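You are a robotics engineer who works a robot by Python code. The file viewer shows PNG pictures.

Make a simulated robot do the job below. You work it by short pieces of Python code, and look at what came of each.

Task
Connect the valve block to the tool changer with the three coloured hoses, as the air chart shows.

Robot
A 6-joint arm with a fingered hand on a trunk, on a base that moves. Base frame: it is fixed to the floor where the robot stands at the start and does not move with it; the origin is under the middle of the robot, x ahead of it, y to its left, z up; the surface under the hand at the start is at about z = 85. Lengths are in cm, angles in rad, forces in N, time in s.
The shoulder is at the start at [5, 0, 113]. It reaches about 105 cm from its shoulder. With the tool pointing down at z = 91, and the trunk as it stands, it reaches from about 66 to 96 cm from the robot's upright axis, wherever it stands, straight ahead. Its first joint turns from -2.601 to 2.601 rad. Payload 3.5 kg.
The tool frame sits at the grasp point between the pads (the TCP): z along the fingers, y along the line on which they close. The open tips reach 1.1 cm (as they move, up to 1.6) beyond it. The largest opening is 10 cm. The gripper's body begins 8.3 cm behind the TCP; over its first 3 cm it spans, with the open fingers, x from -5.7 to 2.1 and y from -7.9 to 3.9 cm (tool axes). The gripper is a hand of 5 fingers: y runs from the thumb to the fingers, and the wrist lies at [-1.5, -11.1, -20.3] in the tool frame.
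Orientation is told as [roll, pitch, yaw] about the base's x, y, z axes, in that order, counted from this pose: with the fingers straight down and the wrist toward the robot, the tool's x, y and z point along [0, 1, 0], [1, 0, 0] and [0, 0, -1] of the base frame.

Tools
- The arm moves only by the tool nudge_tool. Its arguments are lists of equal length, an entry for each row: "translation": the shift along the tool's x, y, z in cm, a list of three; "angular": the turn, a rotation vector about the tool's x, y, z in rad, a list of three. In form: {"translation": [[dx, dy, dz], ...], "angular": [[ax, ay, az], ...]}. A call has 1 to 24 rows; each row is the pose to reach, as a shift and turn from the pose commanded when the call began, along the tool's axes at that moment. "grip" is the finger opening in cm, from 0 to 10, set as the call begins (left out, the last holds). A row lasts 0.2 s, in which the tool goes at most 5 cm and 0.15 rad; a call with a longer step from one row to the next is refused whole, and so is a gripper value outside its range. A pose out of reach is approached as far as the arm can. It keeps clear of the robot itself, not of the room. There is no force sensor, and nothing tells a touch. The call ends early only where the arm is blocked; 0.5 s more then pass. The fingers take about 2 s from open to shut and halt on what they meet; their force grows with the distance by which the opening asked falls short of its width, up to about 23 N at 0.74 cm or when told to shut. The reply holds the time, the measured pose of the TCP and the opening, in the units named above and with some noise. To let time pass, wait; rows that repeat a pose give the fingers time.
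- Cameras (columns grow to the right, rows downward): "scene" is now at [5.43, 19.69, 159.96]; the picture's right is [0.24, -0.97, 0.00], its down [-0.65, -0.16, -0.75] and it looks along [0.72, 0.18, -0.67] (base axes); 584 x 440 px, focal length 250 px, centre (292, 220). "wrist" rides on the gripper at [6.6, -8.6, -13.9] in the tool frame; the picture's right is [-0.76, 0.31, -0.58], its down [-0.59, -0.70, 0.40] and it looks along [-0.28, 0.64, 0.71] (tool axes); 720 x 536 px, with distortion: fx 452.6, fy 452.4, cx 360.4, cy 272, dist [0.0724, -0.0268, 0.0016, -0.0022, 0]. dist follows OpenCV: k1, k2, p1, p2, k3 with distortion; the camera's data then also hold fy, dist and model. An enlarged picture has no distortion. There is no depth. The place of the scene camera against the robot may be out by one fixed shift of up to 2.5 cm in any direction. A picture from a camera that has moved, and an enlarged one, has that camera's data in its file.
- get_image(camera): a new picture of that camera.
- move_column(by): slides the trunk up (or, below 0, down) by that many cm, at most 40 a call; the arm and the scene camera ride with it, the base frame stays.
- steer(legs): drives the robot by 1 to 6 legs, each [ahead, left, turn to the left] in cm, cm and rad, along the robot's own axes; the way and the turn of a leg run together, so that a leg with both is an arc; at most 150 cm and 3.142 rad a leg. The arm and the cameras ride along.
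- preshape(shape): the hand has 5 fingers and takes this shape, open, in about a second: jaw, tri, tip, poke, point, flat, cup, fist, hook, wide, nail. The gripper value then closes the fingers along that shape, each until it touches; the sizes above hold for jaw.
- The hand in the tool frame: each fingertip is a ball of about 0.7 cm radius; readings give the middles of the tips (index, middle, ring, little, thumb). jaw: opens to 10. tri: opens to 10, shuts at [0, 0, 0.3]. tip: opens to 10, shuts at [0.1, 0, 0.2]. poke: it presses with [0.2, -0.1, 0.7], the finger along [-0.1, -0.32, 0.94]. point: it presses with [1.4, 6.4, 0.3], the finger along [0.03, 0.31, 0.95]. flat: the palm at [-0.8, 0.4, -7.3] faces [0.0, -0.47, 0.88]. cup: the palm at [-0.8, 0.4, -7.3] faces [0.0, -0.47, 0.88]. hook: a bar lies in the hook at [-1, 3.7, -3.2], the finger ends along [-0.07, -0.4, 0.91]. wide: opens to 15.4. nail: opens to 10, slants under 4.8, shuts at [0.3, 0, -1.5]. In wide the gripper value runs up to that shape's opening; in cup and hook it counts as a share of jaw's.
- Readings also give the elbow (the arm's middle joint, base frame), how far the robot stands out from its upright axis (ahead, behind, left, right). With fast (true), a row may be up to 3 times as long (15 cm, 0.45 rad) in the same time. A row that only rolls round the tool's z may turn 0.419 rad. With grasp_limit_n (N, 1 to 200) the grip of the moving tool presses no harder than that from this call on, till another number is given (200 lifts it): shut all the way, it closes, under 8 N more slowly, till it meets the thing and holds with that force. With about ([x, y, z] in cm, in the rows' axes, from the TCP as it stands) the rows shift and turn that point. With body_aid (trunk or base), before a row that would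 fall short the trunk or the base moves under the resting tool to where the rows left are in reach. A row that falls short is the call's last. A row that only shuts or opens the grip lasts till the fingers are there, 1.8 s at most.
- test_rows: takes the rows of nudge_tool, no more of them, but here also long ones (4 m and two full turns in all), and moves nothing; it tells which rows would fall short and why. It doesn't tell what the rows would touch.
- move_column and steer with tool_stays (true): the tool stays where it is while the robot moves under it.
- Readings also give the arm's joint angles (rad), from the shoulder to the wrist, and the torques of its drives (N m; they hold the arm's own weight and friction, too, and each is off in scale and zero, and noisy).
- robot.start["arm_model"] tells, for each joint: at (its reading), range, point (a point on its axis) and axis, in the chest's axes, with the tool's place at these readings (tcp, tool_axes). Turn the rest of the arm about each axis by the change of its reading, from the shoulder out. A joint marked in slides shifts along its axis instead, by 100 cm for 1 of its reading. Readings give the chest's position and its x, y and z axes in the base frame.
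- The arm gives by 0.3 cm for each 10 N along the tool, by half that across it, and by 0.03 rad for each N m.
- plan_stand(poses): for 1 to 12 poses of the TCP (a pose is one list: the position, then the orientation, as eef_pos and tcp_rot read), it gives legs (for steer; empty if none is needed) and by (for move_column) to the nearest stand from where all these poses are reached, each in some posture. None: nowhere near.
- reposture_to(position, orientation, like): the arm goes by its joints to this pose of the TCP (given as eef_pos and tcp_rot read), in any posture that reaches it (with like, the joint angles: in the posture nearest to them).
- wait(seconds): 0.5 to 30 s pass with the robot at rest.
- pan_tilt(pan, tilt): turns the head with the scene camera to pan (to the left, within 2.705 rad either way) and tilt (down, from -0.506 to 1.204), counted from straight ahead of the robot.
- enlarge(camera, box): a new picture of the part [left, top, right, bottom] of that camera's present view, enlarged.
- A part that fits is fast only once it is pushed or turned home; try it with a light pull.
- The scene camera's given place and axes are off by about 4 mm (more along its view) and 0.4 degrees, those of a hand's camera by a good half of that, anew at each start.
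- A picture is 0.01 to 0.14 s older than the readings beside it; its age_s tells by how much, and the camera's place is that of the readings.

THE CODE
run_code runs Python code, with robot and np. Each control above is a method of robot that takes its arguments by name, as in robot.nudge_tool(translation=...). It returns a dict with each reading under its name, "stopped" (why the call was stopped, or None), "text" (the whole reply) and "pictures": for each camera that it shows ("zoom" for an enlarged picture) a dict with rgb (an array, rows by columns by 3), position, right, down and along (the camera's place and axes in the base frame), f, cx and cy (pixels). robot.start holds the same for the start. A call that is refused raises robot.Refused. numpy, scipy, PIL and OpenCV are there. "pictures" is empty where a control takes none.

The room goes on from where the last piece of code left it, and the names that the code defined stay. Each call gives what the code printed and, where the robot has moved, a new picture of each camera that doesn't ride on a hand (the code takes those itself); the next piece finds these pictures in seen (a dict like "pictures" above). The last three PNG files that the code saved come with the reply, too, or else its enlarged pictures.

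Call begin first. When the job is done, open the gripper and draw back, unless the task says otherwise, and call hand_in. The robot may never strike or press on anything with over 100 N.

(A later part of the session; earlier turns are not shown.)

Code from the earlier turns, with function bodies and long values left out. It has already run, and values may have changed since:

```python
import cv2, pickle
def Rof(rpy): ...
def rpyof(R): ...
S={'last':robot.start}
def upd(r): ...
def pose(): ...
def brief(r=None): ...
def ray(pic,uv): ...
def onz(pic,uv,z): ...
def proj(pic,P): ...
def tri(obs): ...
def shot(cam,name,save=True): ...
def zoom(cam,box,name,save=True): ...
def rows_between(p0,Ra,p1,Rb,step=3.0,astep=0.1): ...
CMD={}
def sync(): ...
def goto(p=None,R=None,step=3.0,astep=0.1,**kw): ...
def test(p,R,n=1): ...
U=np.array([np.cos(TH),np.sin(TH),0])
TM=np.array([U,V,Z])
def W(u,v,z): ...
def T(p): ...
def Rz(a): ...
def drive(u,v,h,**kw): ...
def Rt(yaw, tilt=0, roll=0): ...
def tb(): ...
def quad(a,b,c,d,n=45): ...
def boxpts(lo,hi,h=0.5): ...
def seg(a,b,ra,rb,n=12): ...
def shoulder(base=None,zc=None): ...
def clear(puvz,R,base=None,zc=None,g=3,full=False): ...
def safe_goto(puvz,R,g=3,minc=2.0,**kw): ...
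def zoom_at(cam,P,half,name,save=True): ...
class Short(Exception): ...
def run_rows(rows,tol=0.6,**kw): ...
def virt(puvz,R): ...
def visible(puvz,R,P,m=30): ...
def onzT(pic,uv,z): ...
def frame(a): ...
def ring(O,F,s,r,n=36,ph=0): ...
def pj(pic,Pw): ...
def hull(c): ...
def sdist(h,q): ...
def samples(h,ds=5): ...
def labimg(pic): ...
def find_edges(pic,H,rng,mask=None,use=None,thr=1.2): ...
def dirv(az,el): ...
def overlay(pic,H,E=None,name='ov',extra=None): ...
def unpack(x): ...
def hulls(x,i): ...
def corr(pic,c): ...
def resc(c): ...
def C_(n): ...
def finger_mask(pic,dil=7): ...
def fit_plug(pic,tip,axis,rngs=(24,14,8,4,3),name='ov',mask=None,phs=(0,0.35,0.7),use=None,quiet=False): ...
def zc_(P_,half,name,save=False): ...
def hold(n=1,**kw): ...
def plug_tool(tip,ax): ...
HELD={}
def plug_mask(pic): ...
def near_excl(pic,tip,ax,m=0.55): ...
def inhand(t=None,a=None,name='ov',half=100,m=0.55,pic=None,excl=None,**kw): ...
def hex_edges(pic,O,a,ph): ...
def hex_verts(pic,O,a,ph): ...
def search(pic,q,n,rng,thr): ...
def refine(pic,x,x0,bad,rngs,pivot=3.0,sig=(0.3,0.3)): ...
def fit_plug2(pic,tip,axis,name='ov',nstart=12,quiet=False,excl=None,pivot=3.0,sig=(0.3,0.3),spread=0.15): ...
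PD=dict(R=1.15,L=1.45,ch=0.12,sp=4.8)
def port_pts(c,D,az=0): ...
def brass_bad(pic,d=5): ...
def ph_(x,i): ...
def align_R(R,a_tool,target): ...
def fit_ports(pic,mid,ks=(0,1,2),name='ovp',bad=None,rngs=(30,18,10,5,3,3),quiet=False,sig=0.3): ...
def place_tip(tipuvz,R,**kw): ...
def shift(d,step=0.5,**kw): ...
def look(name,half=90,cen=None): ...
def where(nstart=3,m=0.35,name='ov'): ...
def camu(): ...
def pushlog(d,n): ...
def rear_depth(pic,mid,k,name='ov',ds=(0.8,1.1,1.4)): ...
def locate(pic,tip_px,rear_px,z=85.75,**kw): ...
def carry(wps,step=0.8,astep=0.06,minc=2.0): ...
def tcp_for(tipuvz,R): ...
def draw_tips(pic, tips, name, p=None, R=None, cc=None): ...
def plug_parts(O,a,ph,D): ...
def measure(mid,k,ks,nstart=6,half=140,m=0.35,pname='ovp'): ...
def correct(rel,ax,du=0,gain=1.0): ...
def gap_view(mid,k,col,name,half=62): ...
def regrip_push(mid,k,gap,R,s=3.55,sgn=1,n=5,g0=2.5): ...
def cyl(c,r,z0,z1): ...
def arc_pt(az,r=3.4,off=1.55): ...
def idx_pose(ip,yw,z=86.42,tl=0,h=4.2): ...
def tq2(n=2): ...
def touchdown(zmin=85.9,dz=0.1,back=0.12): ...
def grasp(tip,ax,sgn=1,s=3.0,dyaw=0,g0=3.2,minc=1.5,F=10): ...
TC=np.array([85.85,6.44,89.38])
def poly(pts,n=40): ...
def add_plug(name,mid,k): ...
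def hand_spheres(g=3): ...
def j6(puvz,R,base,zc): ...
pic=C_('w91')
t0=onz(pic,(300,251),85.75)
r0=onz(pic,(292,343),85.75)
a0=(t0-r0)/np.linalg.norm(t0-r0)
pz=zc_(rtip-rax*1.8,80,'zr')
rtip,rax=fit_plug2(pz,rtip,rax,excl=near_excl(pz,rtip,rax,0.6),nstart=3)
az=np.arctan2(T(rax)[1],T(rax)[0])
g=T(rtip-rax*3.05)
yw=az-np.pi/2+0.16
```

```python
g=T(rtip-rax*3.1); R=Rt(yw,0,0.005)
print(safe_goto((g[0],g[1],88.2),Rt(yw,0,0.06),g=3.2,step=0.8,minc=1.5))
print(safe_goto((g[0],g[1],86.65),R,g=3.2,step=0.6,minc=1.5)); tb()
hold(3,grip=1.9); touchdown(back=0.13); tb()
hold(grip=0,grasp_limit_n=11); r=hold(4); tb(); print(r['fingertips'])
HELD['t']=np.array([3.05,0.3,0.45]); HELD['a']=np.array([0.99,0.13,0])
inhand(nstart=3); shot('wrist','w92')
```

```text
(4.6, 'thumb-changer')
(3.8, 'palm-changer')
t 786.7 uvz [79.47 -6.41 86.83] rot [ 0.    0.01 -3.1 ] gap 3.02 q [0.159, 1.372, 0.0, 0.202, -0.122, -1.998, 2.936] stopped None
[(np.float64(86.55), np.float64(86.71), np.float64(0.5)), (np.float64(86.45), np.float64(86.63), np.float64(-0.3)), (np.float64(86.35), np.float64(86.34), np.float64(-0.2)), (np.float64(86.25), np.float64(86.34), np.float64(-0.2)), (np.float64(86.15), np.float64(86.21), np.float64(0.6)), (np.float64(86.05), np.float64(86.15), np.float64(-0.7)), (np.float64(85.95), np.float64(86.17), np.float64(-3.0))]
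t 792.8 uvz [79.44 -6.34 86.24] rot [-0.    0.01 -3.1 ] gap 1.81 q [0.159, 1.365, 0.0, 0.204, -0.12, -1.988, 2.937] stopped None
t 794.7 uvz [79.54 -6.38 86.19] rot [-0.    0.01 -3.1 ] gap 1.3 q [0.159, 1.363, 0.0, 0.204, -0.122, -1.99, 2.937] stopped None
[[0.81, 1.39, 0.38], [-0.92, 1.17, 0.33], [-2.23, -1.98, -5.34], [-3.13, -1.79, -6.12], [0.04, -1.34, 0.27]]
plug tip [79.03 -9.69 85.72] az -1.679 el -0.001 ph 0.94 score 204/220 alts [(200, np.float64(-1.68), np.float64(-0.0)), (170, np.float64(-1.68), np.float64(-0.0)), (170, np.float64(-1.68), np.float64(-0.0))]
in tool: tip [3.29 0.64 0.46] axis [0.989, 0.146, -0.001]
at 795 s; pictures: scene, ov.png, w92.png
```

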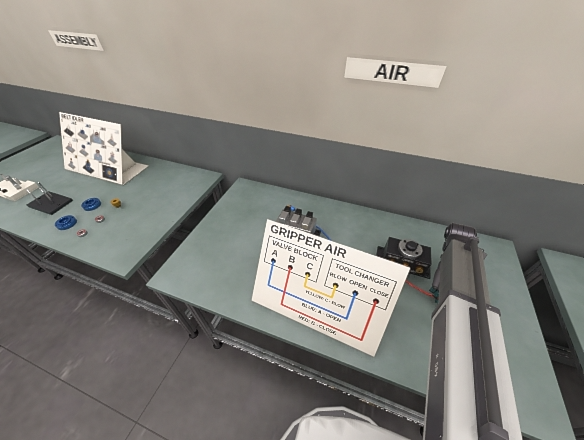

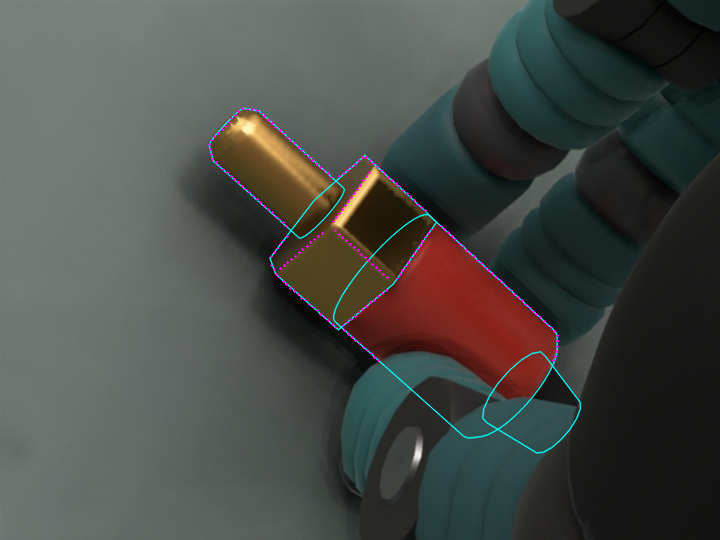

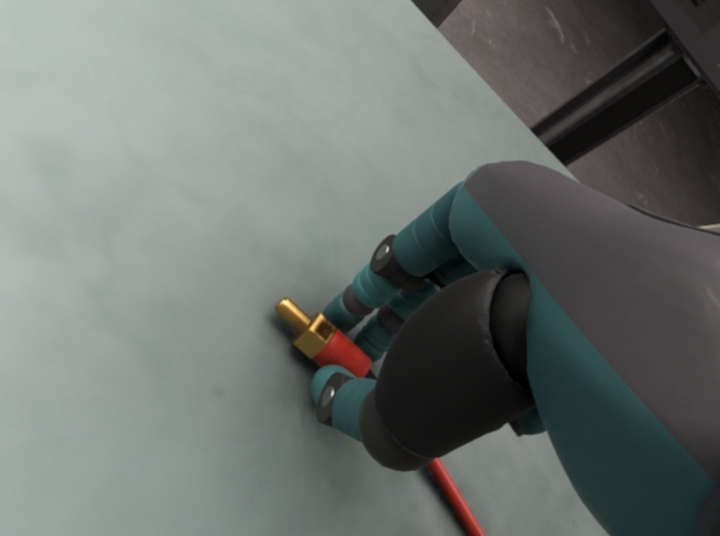

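```python
HELD['t']=np.array([3.15,0.42,0.48])
carry([((79.4,-6.3,87.0),Rt(-3.03,0,0.04))],step=0.3,astep=0.03)
carry([((79.0,-5.8,87.3),Rt(-2.65,0,0.14))],step=0.4,astep=0.04); inhand(nstart=3,name='ov1')
carry([((78.8,-4.8,87.6),Rt(-2.3,0,0.3))],step=0.4,astep=0.04); inhand(nstart=3,name='ov2'); shot('wrist','w93')
```

```text
(3.6, 'palm-changer') [79.45 -6.22 87.01] gap 1.29 tipdist 2.62 [[0.81, 1.39, 0.38], [-0.92, 1.17, 0.33], [0.04, -1.34, 0.27]]
(3.6, 'thumb-changer') [79.02 -5.85 87.43] gap 1.31 tipdist 2.59 [[0.81, 1.39, 0.38], [-0.92, 1.17, 0.33], [-0.05, -1.31, 0.26]]
plug tip [80.08 -8.62 86.94] az -1.225 el 0.001 ph 0.03 score 207/223 alts [(204, np.float64(-1.23), np.float64(-0.0)), (204, np.float64(-1.23), np.float64(-0.0)), (204, np.float64(-1.23), np.float64(-0.0))]
in tool: tip [2.94 0.42 0.44] axis [0.99, 0.139, -0.02]
(3.9, 'boom-chart') [78.77 -4.76 87.66] gap 1.26 tipdist 2.52 [[0.85, 1.39, 0.29], [-0.86, 1.04, 0.29], [-0.05, -1.31, 0.26]]
plug tip [80.89 -7.19 87.22] az -0.887 el 0.020 ph 0.17 score 199/218 alts [(194, np.float64(-0.89), np.float64(0.02)), (194, np.float64(-0.89), np.float64(0.02)), (194, np.float64(-0.89), np.float64(0.02))]
in tool: tip [3.2  0.52 0.31] axis [0.987, 0.147, -0.063]
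at 801 s; pictures: scene, ov1.png, ov2.png, w93.png
```

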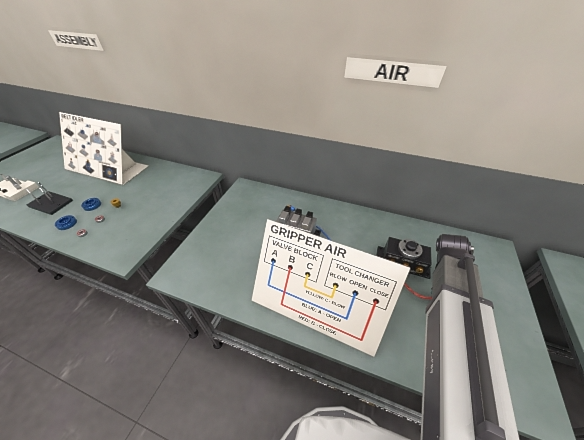

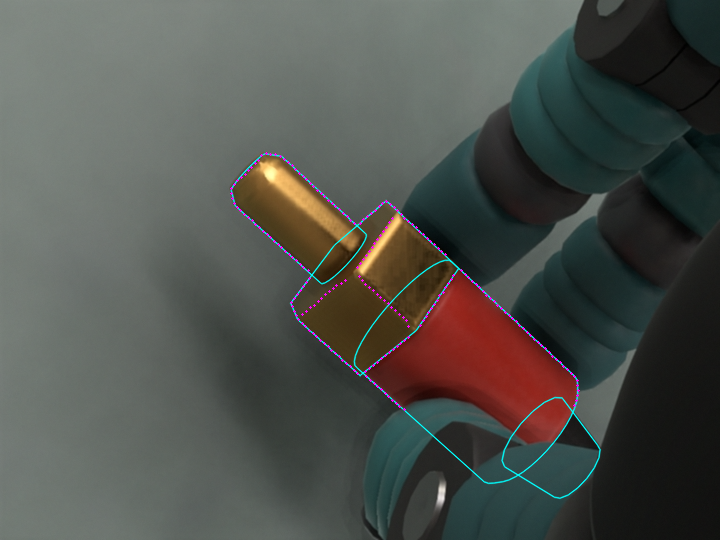

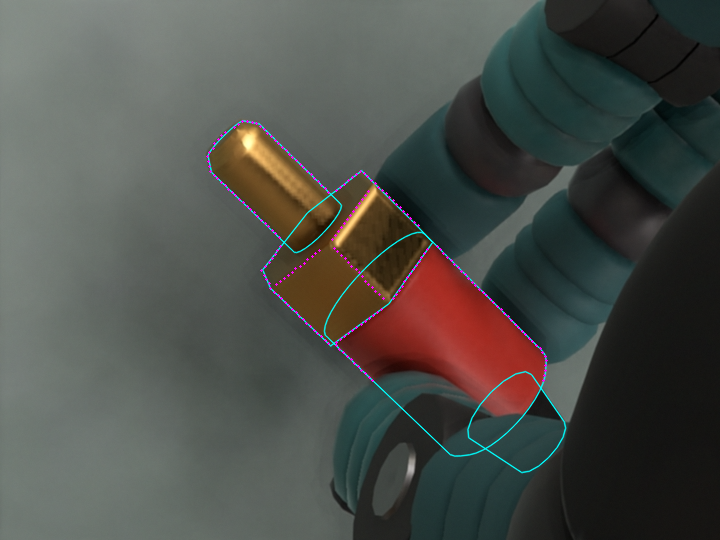

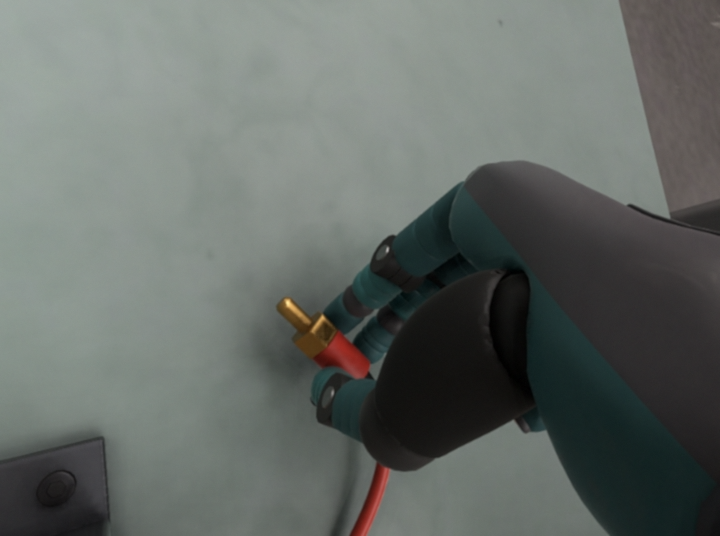

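```python
PC=np.array(TC)+[0,-PD['sp'],0]
for roll in (0.3,0.4,0.5,0.6,0.72):
    R_=align_R(Rt(-np.pi/2,0,roll),HELD['a'],U); p_=tcp_for(PC+[-2.5,0,0],R_); f_=tcp_for(PC+[1.36,0,0],R_)
    for base in [None,(17,-15,0)]:
        print(roll,base,clear(p_,R_,base,120.6,g=1.5),'|',clear(f_,R_,base,120.6,g=2.5))
```

```text
0.3 None L=54.8 boom-chart -0.2 thumb-plugB1 2.6 fing-changer 3.8 fing-plugB1 4.5 | L=58.6 boom-chart 0.0 fing-changer 0.3 thumb-changer 1.5 thumb-plugB1 1.5
0.3 (17, -15, 0) L=60.5 boom-chart 2.5 thumb-plugB1 2.6 fing-changer 3.8 fing-plugB1 4.5 | L=64.1 fing-changer 0.3 thumb-changer 1.5 thumb-plugB1 1.5 palm-changer 2.8
0.4 None L=54.8 boom-chart 1.7 thumb-plugB1 2.8 fing-changer 3.9 fing-plugB1 4.5 | L=58.6 fing-changer 0.2 thumb-changer 1.4 thumb-plugB1 1.6 boom-chart 1.7
0.4 (17, -15, 0) L=59.7 thumb-plugB1 2.8 fing-changer 3.9 fing-plugB1 4.5 boom-chart 4.5 | L=63.4 fing-changer 0.2 thumb-changer 1.4 thumb-plugB1 1.6 palm-changer 2.7
0.5 None L=54.9 thumb-plugB1 2.9 boom-chart 3.5 fing-changer 3.9 fing-plugB1 4.5 | L=58.7 fing-changer 0.2 thumb-changer 1.4 thumb-plugB1 1.7 palm-changer 2.7
0.5 (17, -15, 0) L=59.0 thumb-plugB1 2.9 fing-changer 3.9 fing-plugB1 4.5 thumb-changer 5.1 | L=62.7 fing-changer 0.2 thumb-changer 1.4 thumb-plugB1 1.7 palm-changer 2.7
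0.6 None L=55.2 thumb-plugB1 3.0 fing-changer 3.9 fing-plugB1 4.4 thumb-changer 5.1 | L=59.0 fing-changer 0.2 thumb-changer 1.4 thumb-plugB1 1.9 palm-changer 2.8
0.6 (17, -15, 0) L=58.4 thumb-plugB1 3.0 fing-changer 3.9 fing-plugB1 4.4 thumb-changer 5.1 | L=62.2 fing-changer 0.2 thumb-changer 1.4 thumb-plugB1 1.9 palm-changer 2.8
0.72 None L=55.7 thumb-plugB1 3.1 fing-changer 3.9 fing-plugB1 4.3 thumb-changer 5.1 | L=59.4 fing-changer 0.1 thumb-changer 1.4 thumb-plugB1 2.1 palm-changer 3.0
0.72 (17, -15, 0) L=57.9 thumb-plugB1 3.1 fing-changer 3.9 fing-plugB1 4.3 thumb-changer 5.1 | L=61.7 fing-changer 0.1 thumb-changer 1.4 thumb-plugB1 2.1 palm-changer 3.0
at 801 s; pictures: none, as the robot has not moved
```

```python
drive(17,-15,0,tool_stays=True); tb()
carry([((78.8,-3.2,88.0),Rt(-1.95,0,0.34))],step=0.4,astep=0.04); inhand(nstart=3,name='ov1')
carry([((79.3,-1.0,88.8),Rt(-1.65,0,0.4))],step=0.4,astep=0.04); inhand(nstart=3,name='ov2'); shot('wrist','w94')
```

```text
base uv [ 16.63 -15.31] h 0.001 stopped None
t 805.7 uvz [78.73 -4.91 87.67] rot [-0.   0.3 -2.3] gap 1.23 q [-0.243, 1.403, 0.0, 0.134, -0.19, -1.695, 2.553] stopped None
(4.9, 'thumb-changer') [78.85 -3.17 88.  ] gap 1.23 tipdist 2.52 [[0.72, 1.29, 0.31], [-0.91, 1.13, 0.37], [-0.08, -1.31, 0.34]]
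plug tip [81.75 -4.66 87.79] az -0.531 el 0.052 ph 0.25 score 198/217 alts [(195, np.float64(-0.53), np.float64(0.05)), (195, np.float64(-0.53), np.float64(0.05)), (195, np.float64(-0.53), np.float64(0.05))]
in tool: tip [3.25 0.34 0.09] axis [0.988, 0.12, -0.098]
(4.7, 'thumb-plugB1') [79.4  -1.05 88.79] gap 1.24 tipdist 2.47 [[0.72, 1.29, 0.31], [-0.8, 1.05, 0.3], [0.06, -1.3, 0.32]]
plug tip [82.65 -1.58 88.38] az -0.235 el 0.032 ph 0.30 score 198/214 alts [(194, np.float64(-0.23), np.float64(0.03)), (194, np.float64(-0.23), np.float64(0.03)), (194, np.float64(-0.23), np.float64(0.03))]
in tool: tip [3.28 0.41 0.28] axis [0.988, 0.13, -0.086]
at 810 s; pictures: scene, ov1.png, ov2.png, w94.png
```

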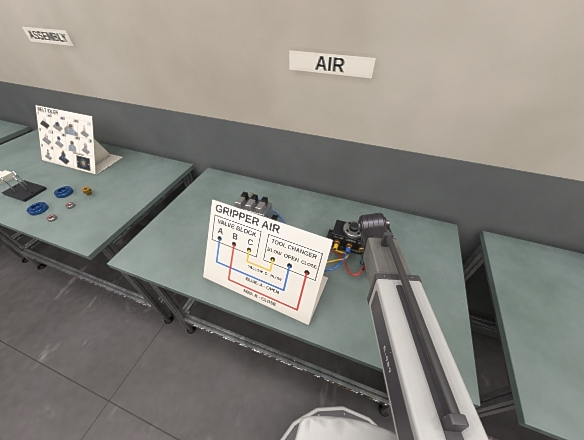

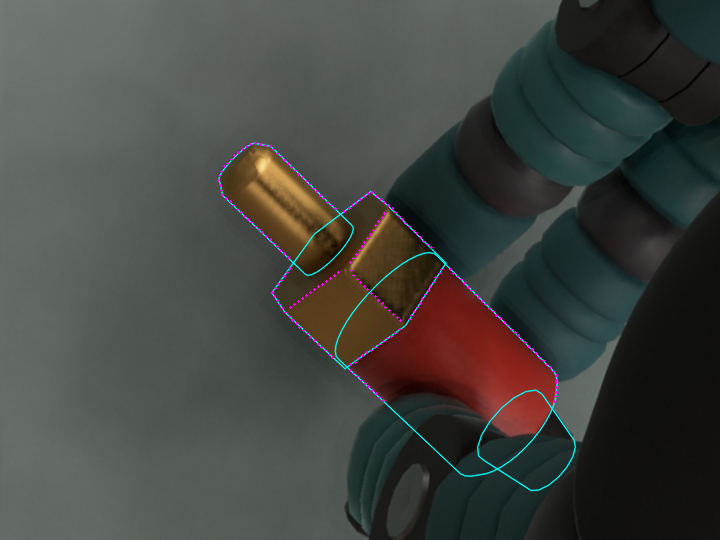

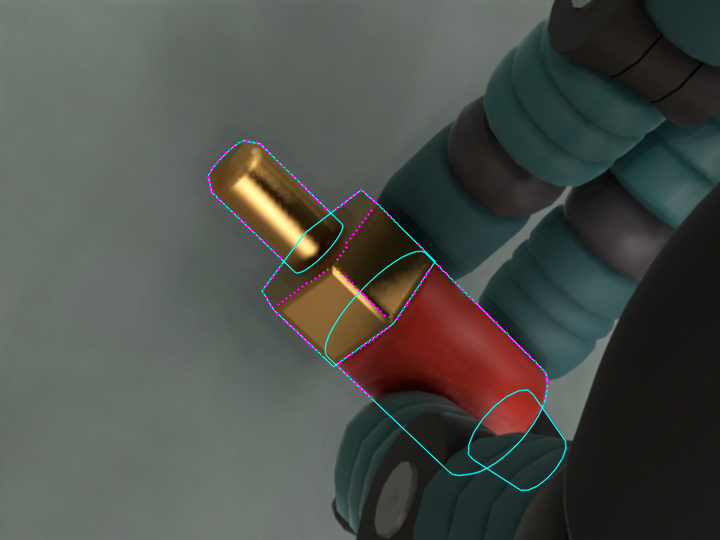

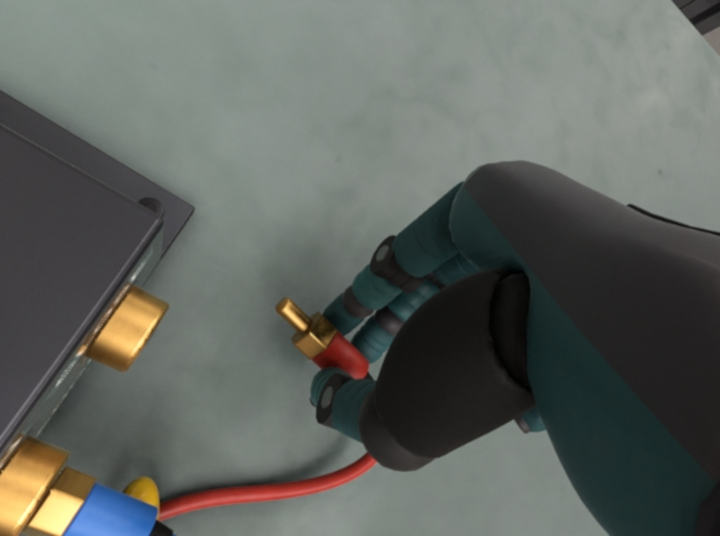

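```python
HELD['t']=np.array([3.22,0.4,0.25])
Rins=align_R(Rt(-np.pi/2,0,0.45),HELD['a'],U); pre=tcp_for(PC+[-1.6,0,0],Rins)
carry([(pre+[-0.8,-0.6,0],Rins),(pre,Rins)],step=0.5,astep=0.04,minc=1.5); hold(2)
mid,rel,ax=measure(TC,2,[1,2],half=190,nstart=3); shot('wrist','w95')
```

```text
(3.3, 'thumb-plugB1') [80.47  0.73 89.82] gap 1.24 tipdist 2.47 [[0.72, 1.29, 0.31], [-0.8, 1.05, 0.3], [0.06, -1.3, 0.32]]
(2.4, 'thumb-plugB1') [81.12  1.49 89.79] gap 1.24 tipdist 2.47 [[0.72, 1.29, 0.31], [-0.8, 1.05, 0.3], [0.06, -1.3, 0.32]]
plug tip [84.49  1.85 89.29] az 0.011 el -0.017 ph 0.33 score 300/320 alts [(296, np.float64(0.01), np.float64(-0.02)), (236, np.float64(0.01), np.float64(-0.01)), (236, np.float64(0.01), np.float64(-0.01))]
in tool: tip [3.39 0.34 0.32] axis [0.99, 0.128, -0.064]
mid port [85.82  6.41 89.36] score 83/99 sd [0.   0.   0.02]
REL tip-port [-1.33  0.2  -0.07] axis [1.0, 0.011, -0.017]
at 814 s; pictures: scene, ov.png, ovp.png, w95.png
```

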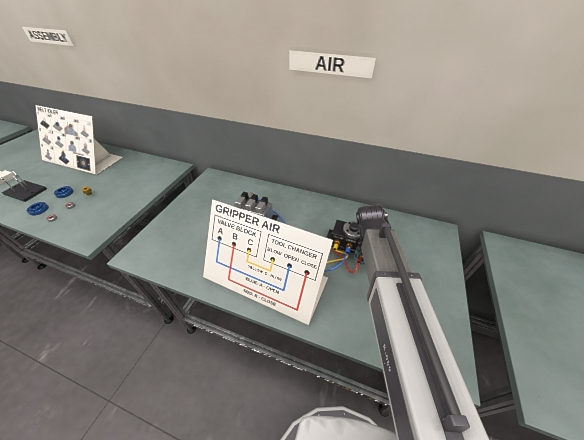

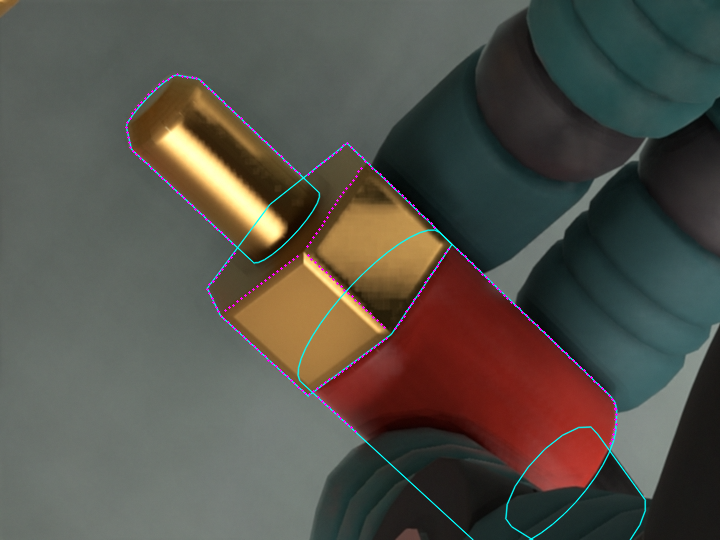

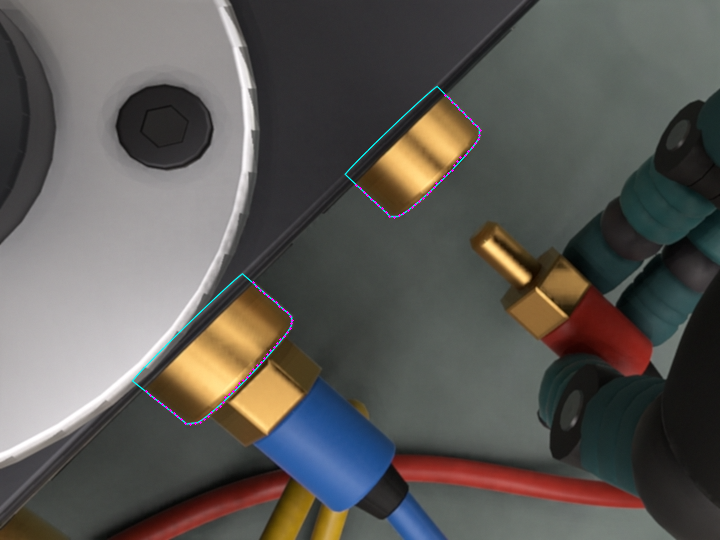

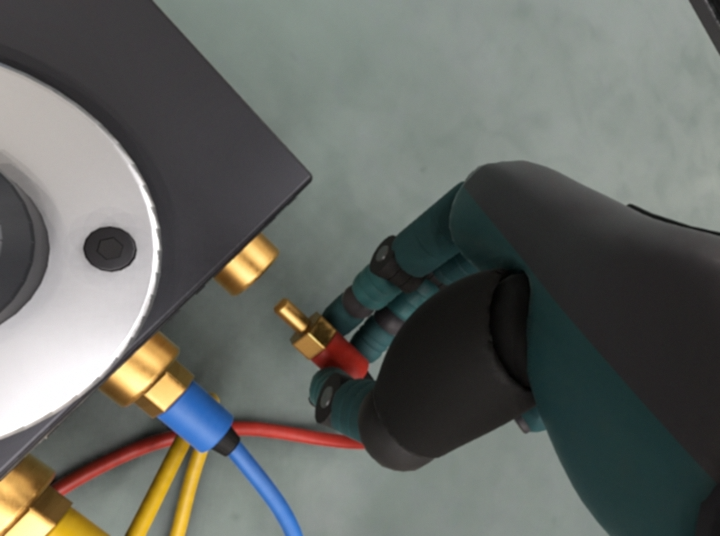

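```python
correct(rel,ax,0.8); hold(3)
mid,rel,ax=measure(mid,2,[1,2],half=190,nstart=3); print(camu(),T(CMD['p']))
```

```text
plug tip [85.15  1.75 89.44] az 0.056 el 0.003 ph 0.34 score 293/320 alts [(284, np.float64(0.06), np.float64(0.0)), (284, np.float64(0.06), np.float64(0.0)), (284, np.float64(0.06), np.float64(0.0))]
in tool: tip [3.34 0.2  0.46] axis [0.996, 0.077, -0.045]
mid port [85.86  6.37 89.37] score 82/93 sd [0.   0.   0.02]
REL tip-port [-0.71  0.15  0.07] axis [0.998, 0.056, 0.003]
[82.02  1.41 89.94] [81.83  1.25 89.87]
at 816 s; pictures: scene, ov.png, ovp.png
```

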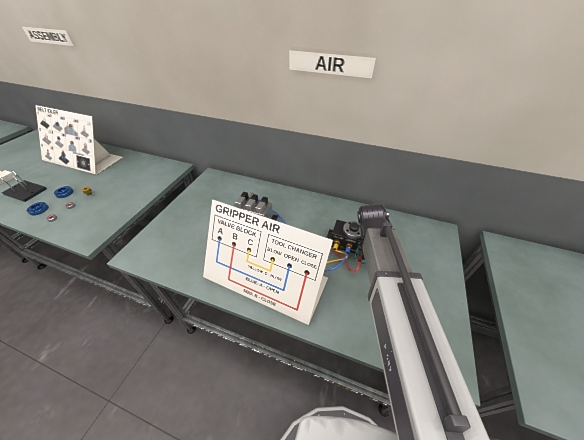

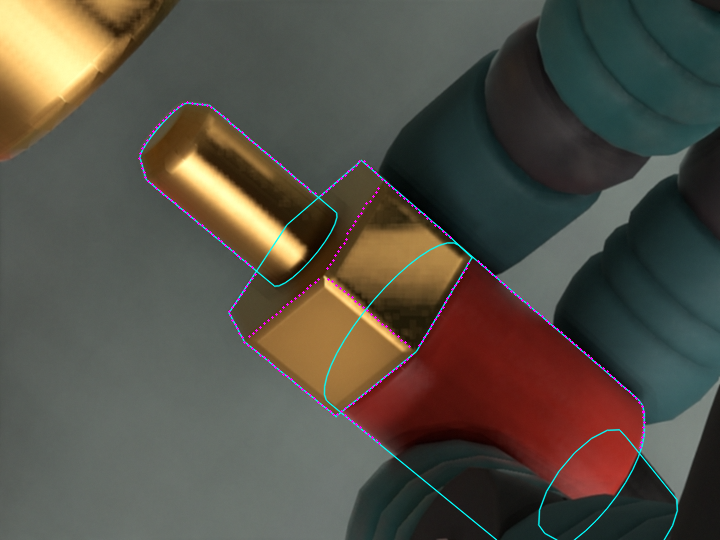

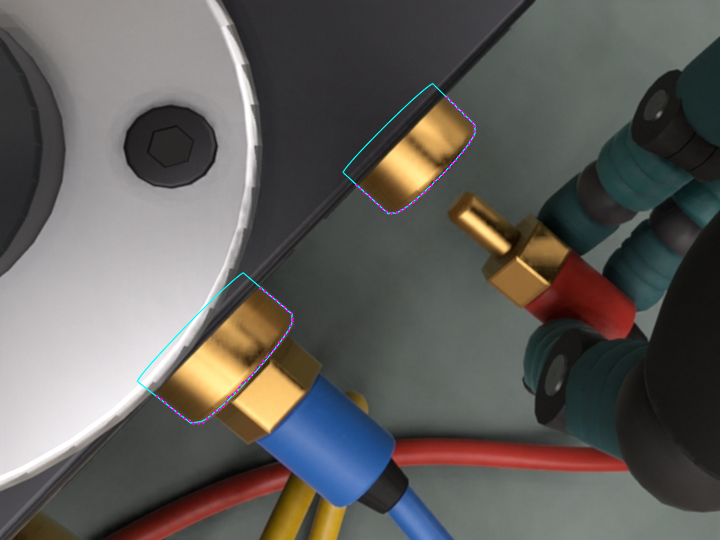

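```python
correct(rel,ax,0.25); hold(3)
mid,rel,ax=measure(mid,2,[1,2],half=190,nstart=3); print(camu(),T(CMD['p']),S['last']['fingertips'])
```

```text
plug tip [85.29  1.5  89.43] az 0.023 el 0.015 ph 0.34 score 291/318 alts [(285, np.float64(0.02), np.float64(0.01)), (234, np.float64(0.02), np.float64(0.01)), (234, np.float64(0.02), np.float64(0.01))]
in tool: tip [3.29 0.14 0.42] axis [0.997, 0.057, -0.056]
mid port [85.76  6.3  89.36] score 75/85 sd [0.01 0.   0.02]
REL tip-port [-0.47 -0.02  0.07] axis [1.0, 0.023, 0.015]
[82.15  1.28 89.92] [82.06  1.27 89.81] [[0.91, 1.23, 0.26], [-0.86, 1.08, 0.44], [-2.23, -1.87, -5.54], [-3.23, -1.61, -6.25], [-0.1, -1.41, 0.29]]
at 817 s; pictures: scene, ov.png, ovp.png
```

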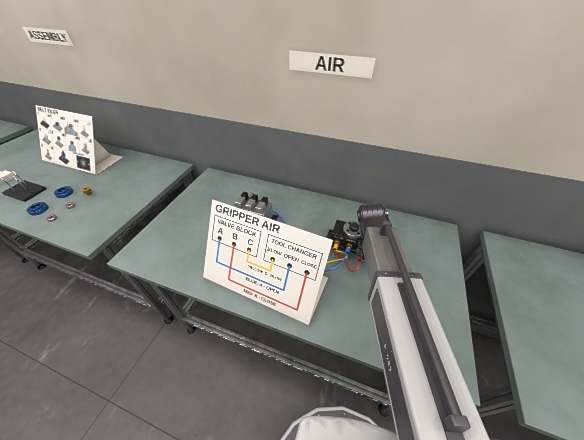

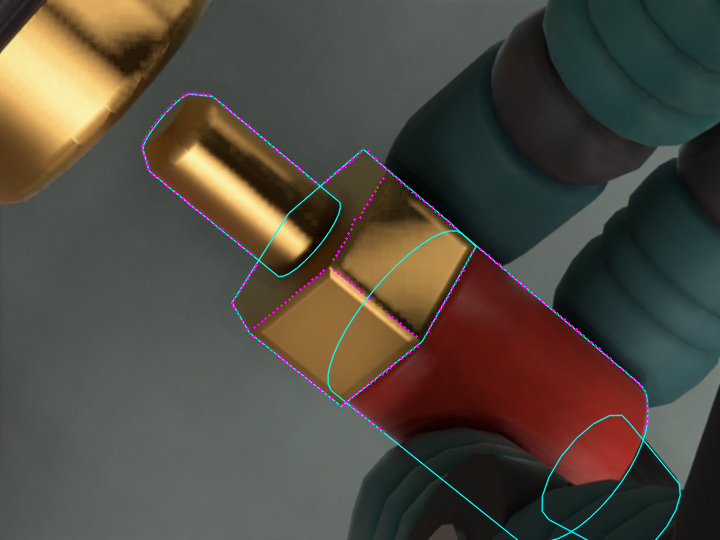

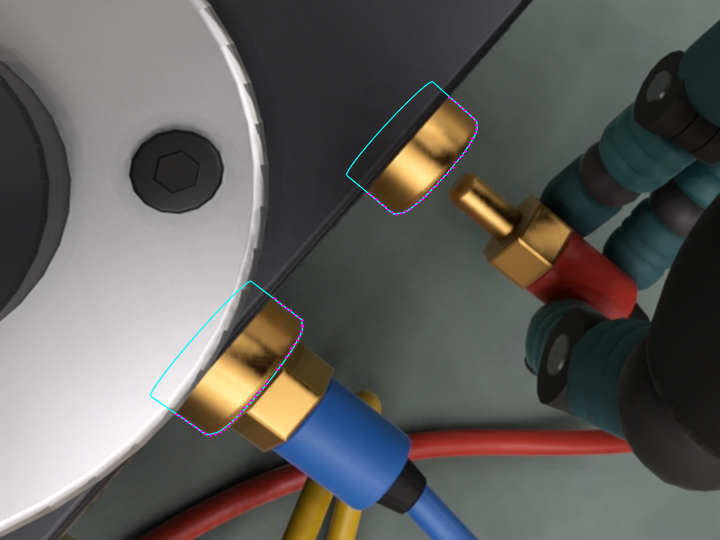

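```python
print(clear(T(CMD['p'])+[1.85,0,0],CMD['R'],g=1.5))
pushlog([0.3,0,-0.02],3); look('lk')
```

```text
L=63.8 fing-changer 0.4 thumb-changer 1.2 thumb-plugB1 2.2 palm-changer 2.9
cmd [82.36  1.27 89.79] tcp(cam) [82.51  1.38 89.92] lag [-0.15 -0.11 -0.13] tq [-0.2, 16.32, -0.79, -3.78, -0.17, 0.05, 0.03] gap 0.94
cmd [82.66  1.27 89.77] tcp(cam) [82.73  1.51 89.88] lag [-0.07 -0.24 -0.11] tq [-0.62, 17.53, -0.31, -3.4, -0.21, 0.08, -0.12] gap 0.94
cmd [82.96  1.27 89.75] tcp(cam) [82.96  1.32 89.91] lag [ 0.   -0.05 -0.16] tq [-0.47, 17.78, -0.27, -0.27, -0.25, 0.62, 0.14] gap 0.93
[[0.84, 1.24, 0.3], [-0.86, 1.08, 0.44], [-2.23, -1.87, -5.54], [-3.23, -1.61, -6.25], [-0.1, -1.41, 0.29]] [-0.47, 17.78, -0.27, -0.27, -0.25, 0.62, 0.14]
at 820 s; pictures: scene, lk.png
```

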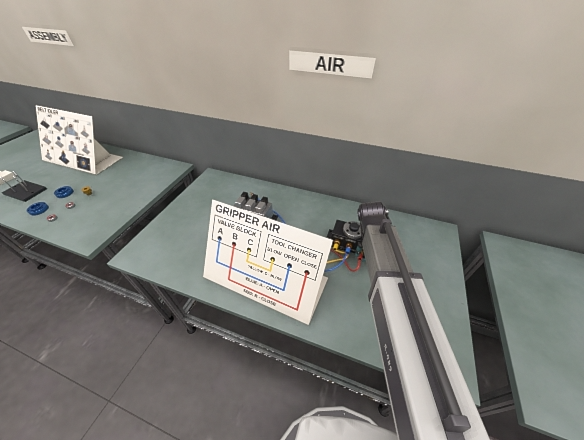

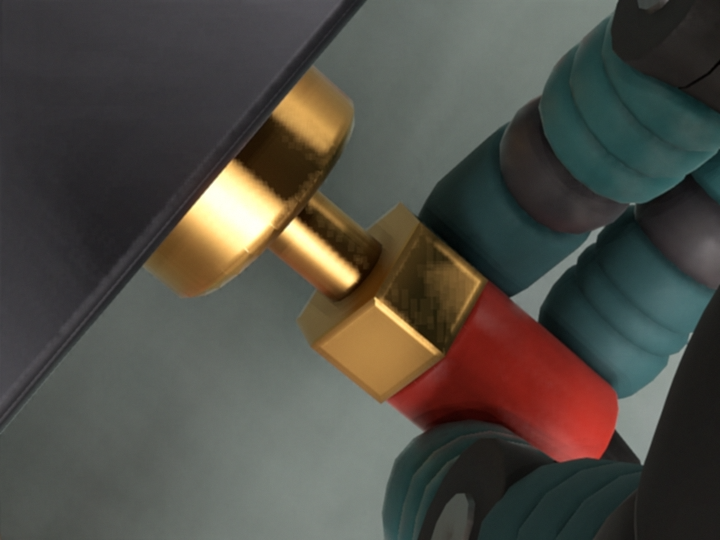

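```python
hold(3,grip=0,grasp_limit_n=200); pushlog([0.3,0,0],4); look('lk')
```

```text
cmd [83.26  1.27 89.75] tcp(cam) [82.94  1.26 89.96] lag [ 0.32  0.01 -0.21] tq [0.04, 21.6, -0.35, 7.07, -0.58, 2.36, 0.31] gap 0.7
cmd [83.56  1.27 89.75] tcp(cam) [83.05  1.35 89.78] lag [ 0.5  -0.08 -0.03] tq [0.53, 23.42, -0.69, 13.68, -0.9, 3.94, 0.56] gap 0.69
cmd [83.86  1.27 89.75] tcp(cam) [83.19  1.27 89.78] lag [ 0.67 -0.   -0.03] tq [2.55, 25.23, -0.82, 20.87, -1.4, 5.63, 0.74] gap 0.69
cmd [84.16  1.27 89.75] tcp(cam) [83.31  1.36 89.83] lag [ 0.85 -0.09 -0.08] tq [2.9, 26.66, -0.7, 26.84, -1.57, 6.99, 0.93] gap 0.68
[[0.94, 1.29, 0.33], [-1.22, 1.11, 0.36], [-2.29, -1.86, -5.49], [-3.2, -1.71, -6.33], [-0.05, -0.96, 0.14]] [2.9, 26.66, -0.7, 26.84, -1.57, 6.99, 0.93]
at 825 s; pictures: scene, lk.png
```

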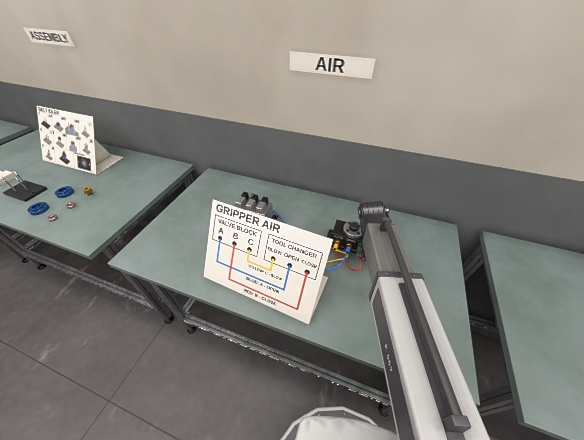

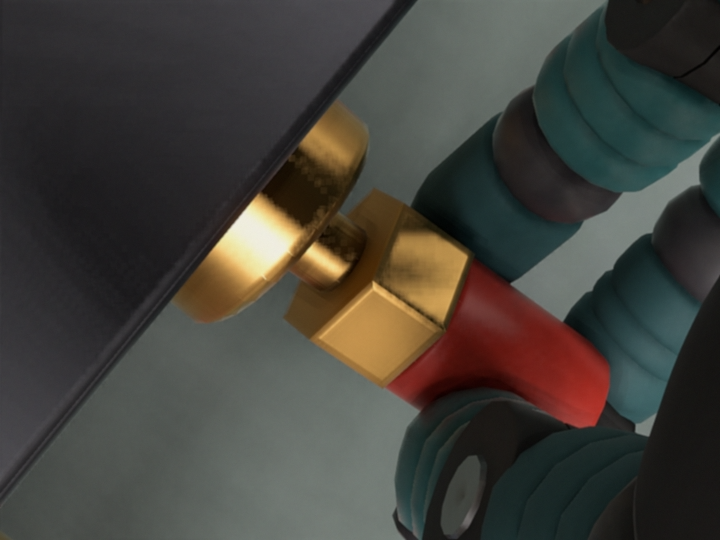

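```python
pushlog([-0.5,0,0],2); hold(2)
p,R=pose(); tip0=W(*(np.array(mid)+[0.75,-PD['sp'],0])); ax0=W(0.99,0.1,0.08); ax0/=np.linalg.norm(ax0)
pic=zc_(tip0-ax0*2.0,70,'ih',True)
ex=np.zeros(pic['rgb'].shape[:2],np.uint8); cv2.fillPoly(ex,[hull(pj(pic,port_pts(W(mid[0],mid[1]-PD['sp'],mid[2]),PD))).astype(np.int32)],1); ex=cv2.dilate(ex,np.ones((13,13),np.uint8))
tip,ax=fit_plug2(pic,tip0,ax0,excl=ex|near_excl(pic,tip0,ax0,0.45),nstart=9,spread=0.1); plug_tool(tip,ax); print(S['last']['fingertips'])
```

```text
cmd [83.66  1.27 89.75] tcp(cam) [83.22  1.28 89.8 ] lag [ 0.44 -0.01 -0.05] tq [1.58, 23.01, -0.6, 13.64, -1.09, 3.88, 0.54] gap 0.65
cmd [83.16  1.27 89.75] tcp(cam) [83.03  1.34 89.76] lag [ 0.13 -0.07 -0.01] tq [-0.16, 19.57, -0.21, 2.58, -0.49, 1.43, 0.18] gap 0.64
plug tip [86.42  1.6  89.3 ] az 0.078 el 0.073 ph 0.43 score 227/243 alts [(222, np.float64(0.08), np.float64(0.07)), (222, np.float64(0.08), np.float64(0.07)), (221, np.float64(0.08), np.float64(0.07)), (220, np.float64(0.08), np.float64(0.07))]
in tool: tip [3.48 0.13 0.44] axis [0.996, -0.025, -0.082]
[[0.96, 1.29, 0.39], [-1.1, 1.0, 0.45], [-2.29, -1.86, -5.49], [-3.2, -1.71, -6.33], [-0.03, -1.05, 0.23]]
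at 827 s; pictures: scene, ih.png, ov.png
```

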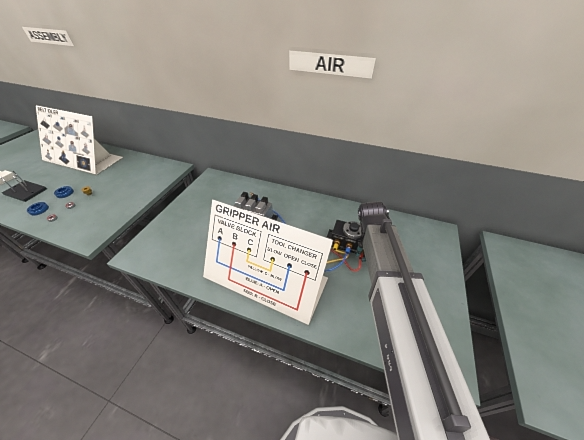

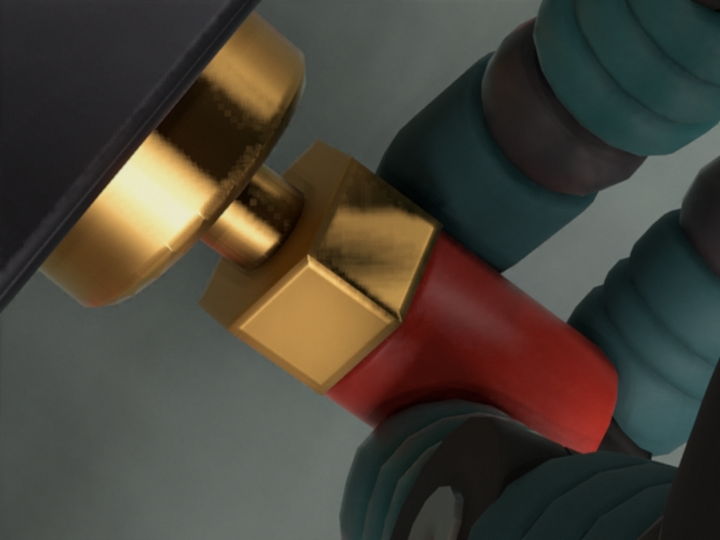

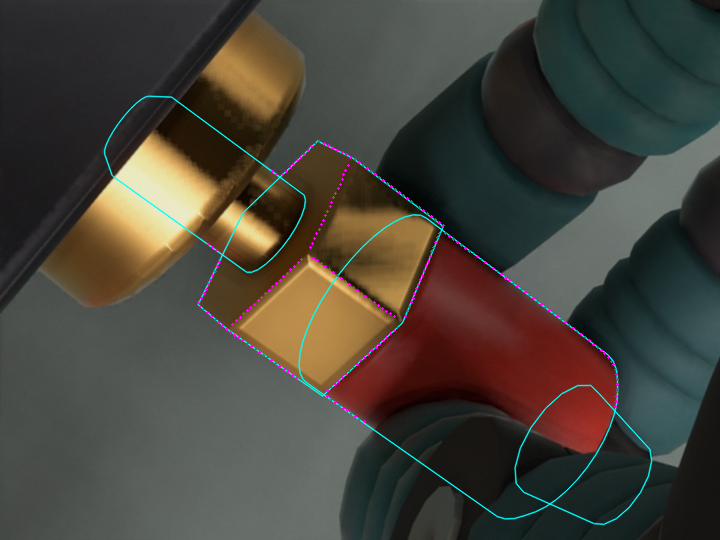

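```python
def meas_in(mid,k,depth,ax0=None,name='ov'):
    tip0=W(*(np.array(mid)+[depth,(1-k)*PD['sp'],0])); ax0=U if ax0 is None else ax0
    pic=zc_(tip0-ax0*2.0,70,'ih')
    ex=np.zeros(pic['rgb'].shape[:2],np.uint8); cv2.fillPoly(ex,[hull(pj(pic,port_pts(W(mid[0],mid[1]+(1-k)*PD['sp'],mid[2]),PD))).astype(np.int32)],1); ex=cv2.dilate(ex,np.ones((13,13),np.uint8))
    tip,ax=fit_plug2(pic,tip0,ax0,excl=ex|near_excl(pic,tip0,ax0,0.45),nstart=6,spread=0.06,name=name); return tip,ax,plug_tool(tip,ax)
HELD['t']=np.array([3.2,0.13,0.44]); HELD['a']=np.array([0.996,-0.025,-0.082])
correct(np.zeros(3),ax,0.0); hold(3)
tip,ax,(t_,a_)=meas_in(mid,2,0.65); print(camu(),T(CMD['p']),S['last']['joint torques'],S['last']['fingertips'])
```

```text
plug tip [86.48  1.63 89.37] az 0.010 el 0.027 ph 0.44 score 219/234 alts [(215, np.float64(0.01), np.float64(0.03)), (215, np.float64(0.01), np.float64(0.03)), (214, np.float64(0.01), np.float64(0.03)), (214, np.float64(0.01), np.float64(0.03))]
in tool: tip [3.45 0.07 0.45] axis [0.994, -0.033, -0.101]
[83.09  1.63 89.99] [83.18  1.49 89.96] [-0.57, 19.22, -0.96, 1.05, -0.24, 1.07, 0.11] [[0.96, 1.29, 0.39], [-1.1, 1.0, 0.45], [-2.29, -1.86, -5.49], [-3.2, -1.71, -6.33], [0.06, -1.01, 0.23]]
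at 829 s; pictures: scene, ov.png
```

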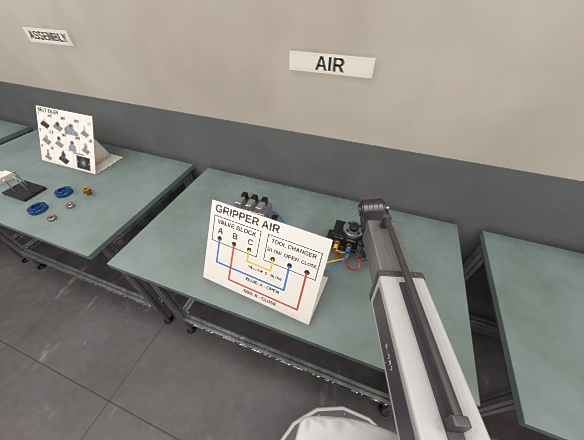

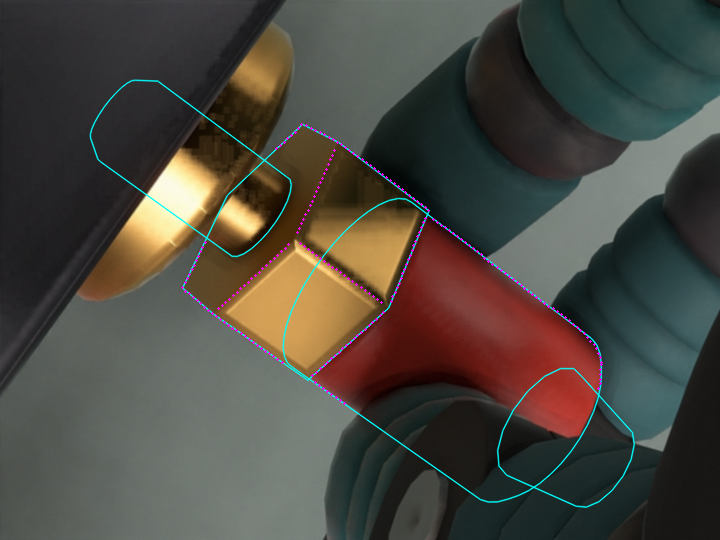

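```python
shift([0,0.02,0.08],step=0.1)
for i in range(4):
    pushlog([0.25,0,0],1)
    if S['last']['joint torques'][3]>16: break
hold(1); tip,ax,(t_,a_)=meas_in(mid,2,1.1); print(S['last']['fingertips'])
```

```text
cmd [83.43  1.51 90.04] tcp(cam) [83.18  1.49 90.05] lag [ 0.25  0.02 -0.01] tq [0.15, 21.05, -0.49, 5.08, -0.37, 2.0, 0.25] gap 0.65
cmd [83.68  1.51 90.04] tcp(cam) [83.38  1.63 90.11] lag [ 0.3  -0.12 -0.07] tq [0.44, 21.72, -0.16, 9.66, -0.54, 2.88, 0.32] gap 0.65
cmd [83.93  1.51 90.04] tcp(cam) [83.58  1.53 90.03] lag [ 0.35 -0.01  0.01] tq [0.38, 22.47, -0.14, 9.11, -0.46, 2.73, 0.3] gap 0.65
cmd [84.18  1.51 90.04] tcp(cam) [83.79  1.55 90.01] lag [ 0.39 -0.04  0.02] tq [0.34, 23.47, -0.55, 12.7, -0.56, 3.54, 0.44] gap 0.66
plug tip [87.15  1.53 89.37] az 0.007 el 0.016 ph 0.44 score 133/144 alts [(134, np.float64(0.01), np.float64(0.02)), (132, np.float64(0.01), np.float64(0.02)), (131, np.float64(0.01), np.float64(0.02)), (131, np.float64(0.01), np.float64(0.02))]
in tool: tip [3.52 0.3  0.36] axis [0.995, -0.029, -0.095]
[[0.85, 1.4, 0.39], [-1.16, 1.05, 0.4], [-2.29, -1.86, -5.49], [-3.2, -1.71, -6.33], [-0.01, -0.99, 0.25]]
at 833 s; pictures: scene, ov.png
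```

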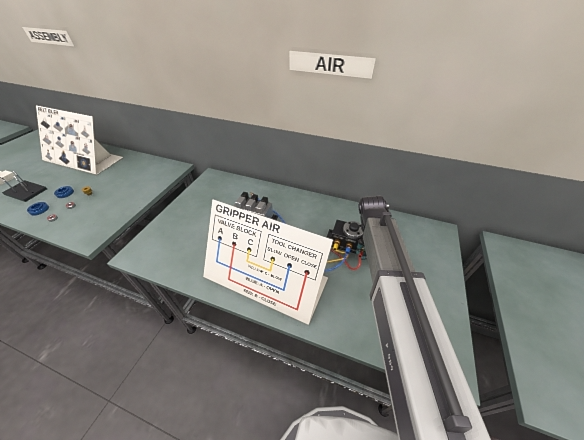

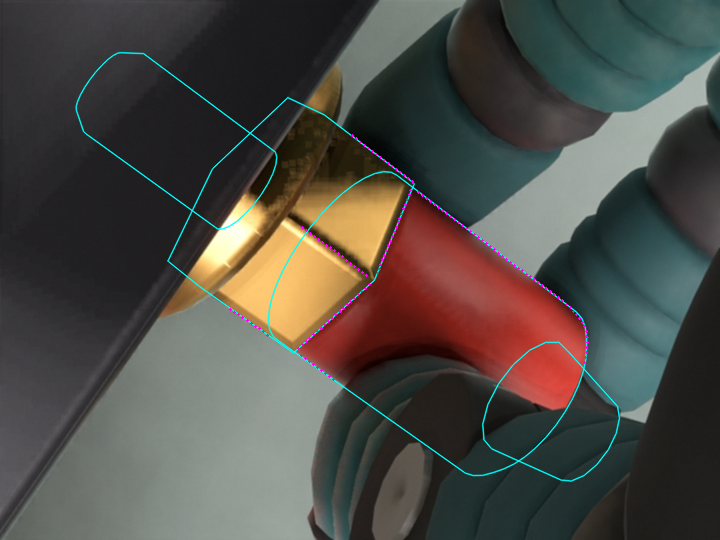

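```python
for i in range(2):
    pushlog([0.15,0,0],1)
    if S['last']['joint torques'][3]>18: break
pushlog([-0.42,0,0],2); pushlog([-0.15,0,0],3); tip,ax,_=meas_in(mid,2,1.36)
shift([0.35,0,0],step=0.2); hold(3,grip=2.5)
up=-T(CMD['R'][:,2]); print(safe_goto(T(CMD['p'])+up*4+[-0.8,0,0],CMD['R'],g=2.5,step=0.8,minc=-1))
print(safe_goto((79.4,2.5,95),Rt(-np.pi/2,0,0.6),g=2.5,minc=1.5)); hold(2)
gap_view(TC,2,'r','gv'); shot('wrist','w96')
```

```text
cmd [84.33  1.51 90.04] tcp(cam) [83.81  1.55 90.  ] lag [ 0.52 -0.04  0.03] tq [0.66, 23.16, -0.84, 14.82, -0.71, 4.01, 0.53] gap 0.66
cmd [84.48  1.51 90.04] tcp(cam) [83.89  1.56 89.99] lag [ 0.59 -0.05  0.05] tq [2.7, 24.11, -0.39, 19.57, -1.27, 4.94, 0.65] gap 0.66
cmd [84.06  1.51 90.04] tcp(cam) [83.87  1.52 90.15] lag [ 0.19 -0.   -0.11] tq [0.92, 20.87, -0.36, 10.11, -0.91, 2.98, 0.42] gap 0.66
cmd [83.64  1.51 90.04] tcp(cam) [83.65  1.52 90.09] lag [-0.01 -0.01 -0.05] tq [-0.21, 17.64, -0.93, -2.07, -0.3, 0.21, 0.02] gap 0.72
cmd [83.49  1.51 90.04] tcp(cam) [83.75  1.6  89.99] lag [-0.26 -0.09  0.05] tq [-1.73, 15.51, -0.55, -8.75, 0.18, -1.34, -0.16] gap 0.56
cmd [83.34  1.51 90.04] tcp(cam) [83.61  1.74 90.2 ] lag [-0.27 -0.23 -0.16] tq [-2.16, 16.65, -0.5, -8.58, 0.21, -1.13, -0.07] gap 0.55
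cmd [83.19  1.51 90.04] tcp(cam) [83.64  1.62 90.1 ] lag [-0.46 -0.11 -0.06] tq [-1.68, 15.21, -0.39, -11.92, 0.38, -2.21, -0.26] gap 0.58
plug tip [87.13  1.55 89.34] az -0.036 el -0.013 ph 0.42 score 143/150 alts [(141, np.float64(-0.04), np.float64(-0.01)), (141, np.float64(-0.04), np.float64(-0.01)), (141, np.float64(-0.04), np.float64(-0.01)), (141, np.float64(-0.04), np.float64(-0.01))]
in tool: tip [3.64 0.24 0.48] axis [0.996, 0.033, -0.079]
(1.2, 'fing-changer')
(3.9, 'fing-changer')
at 843 s; pictures: scene, ov.png, gv.png, w96.png
```

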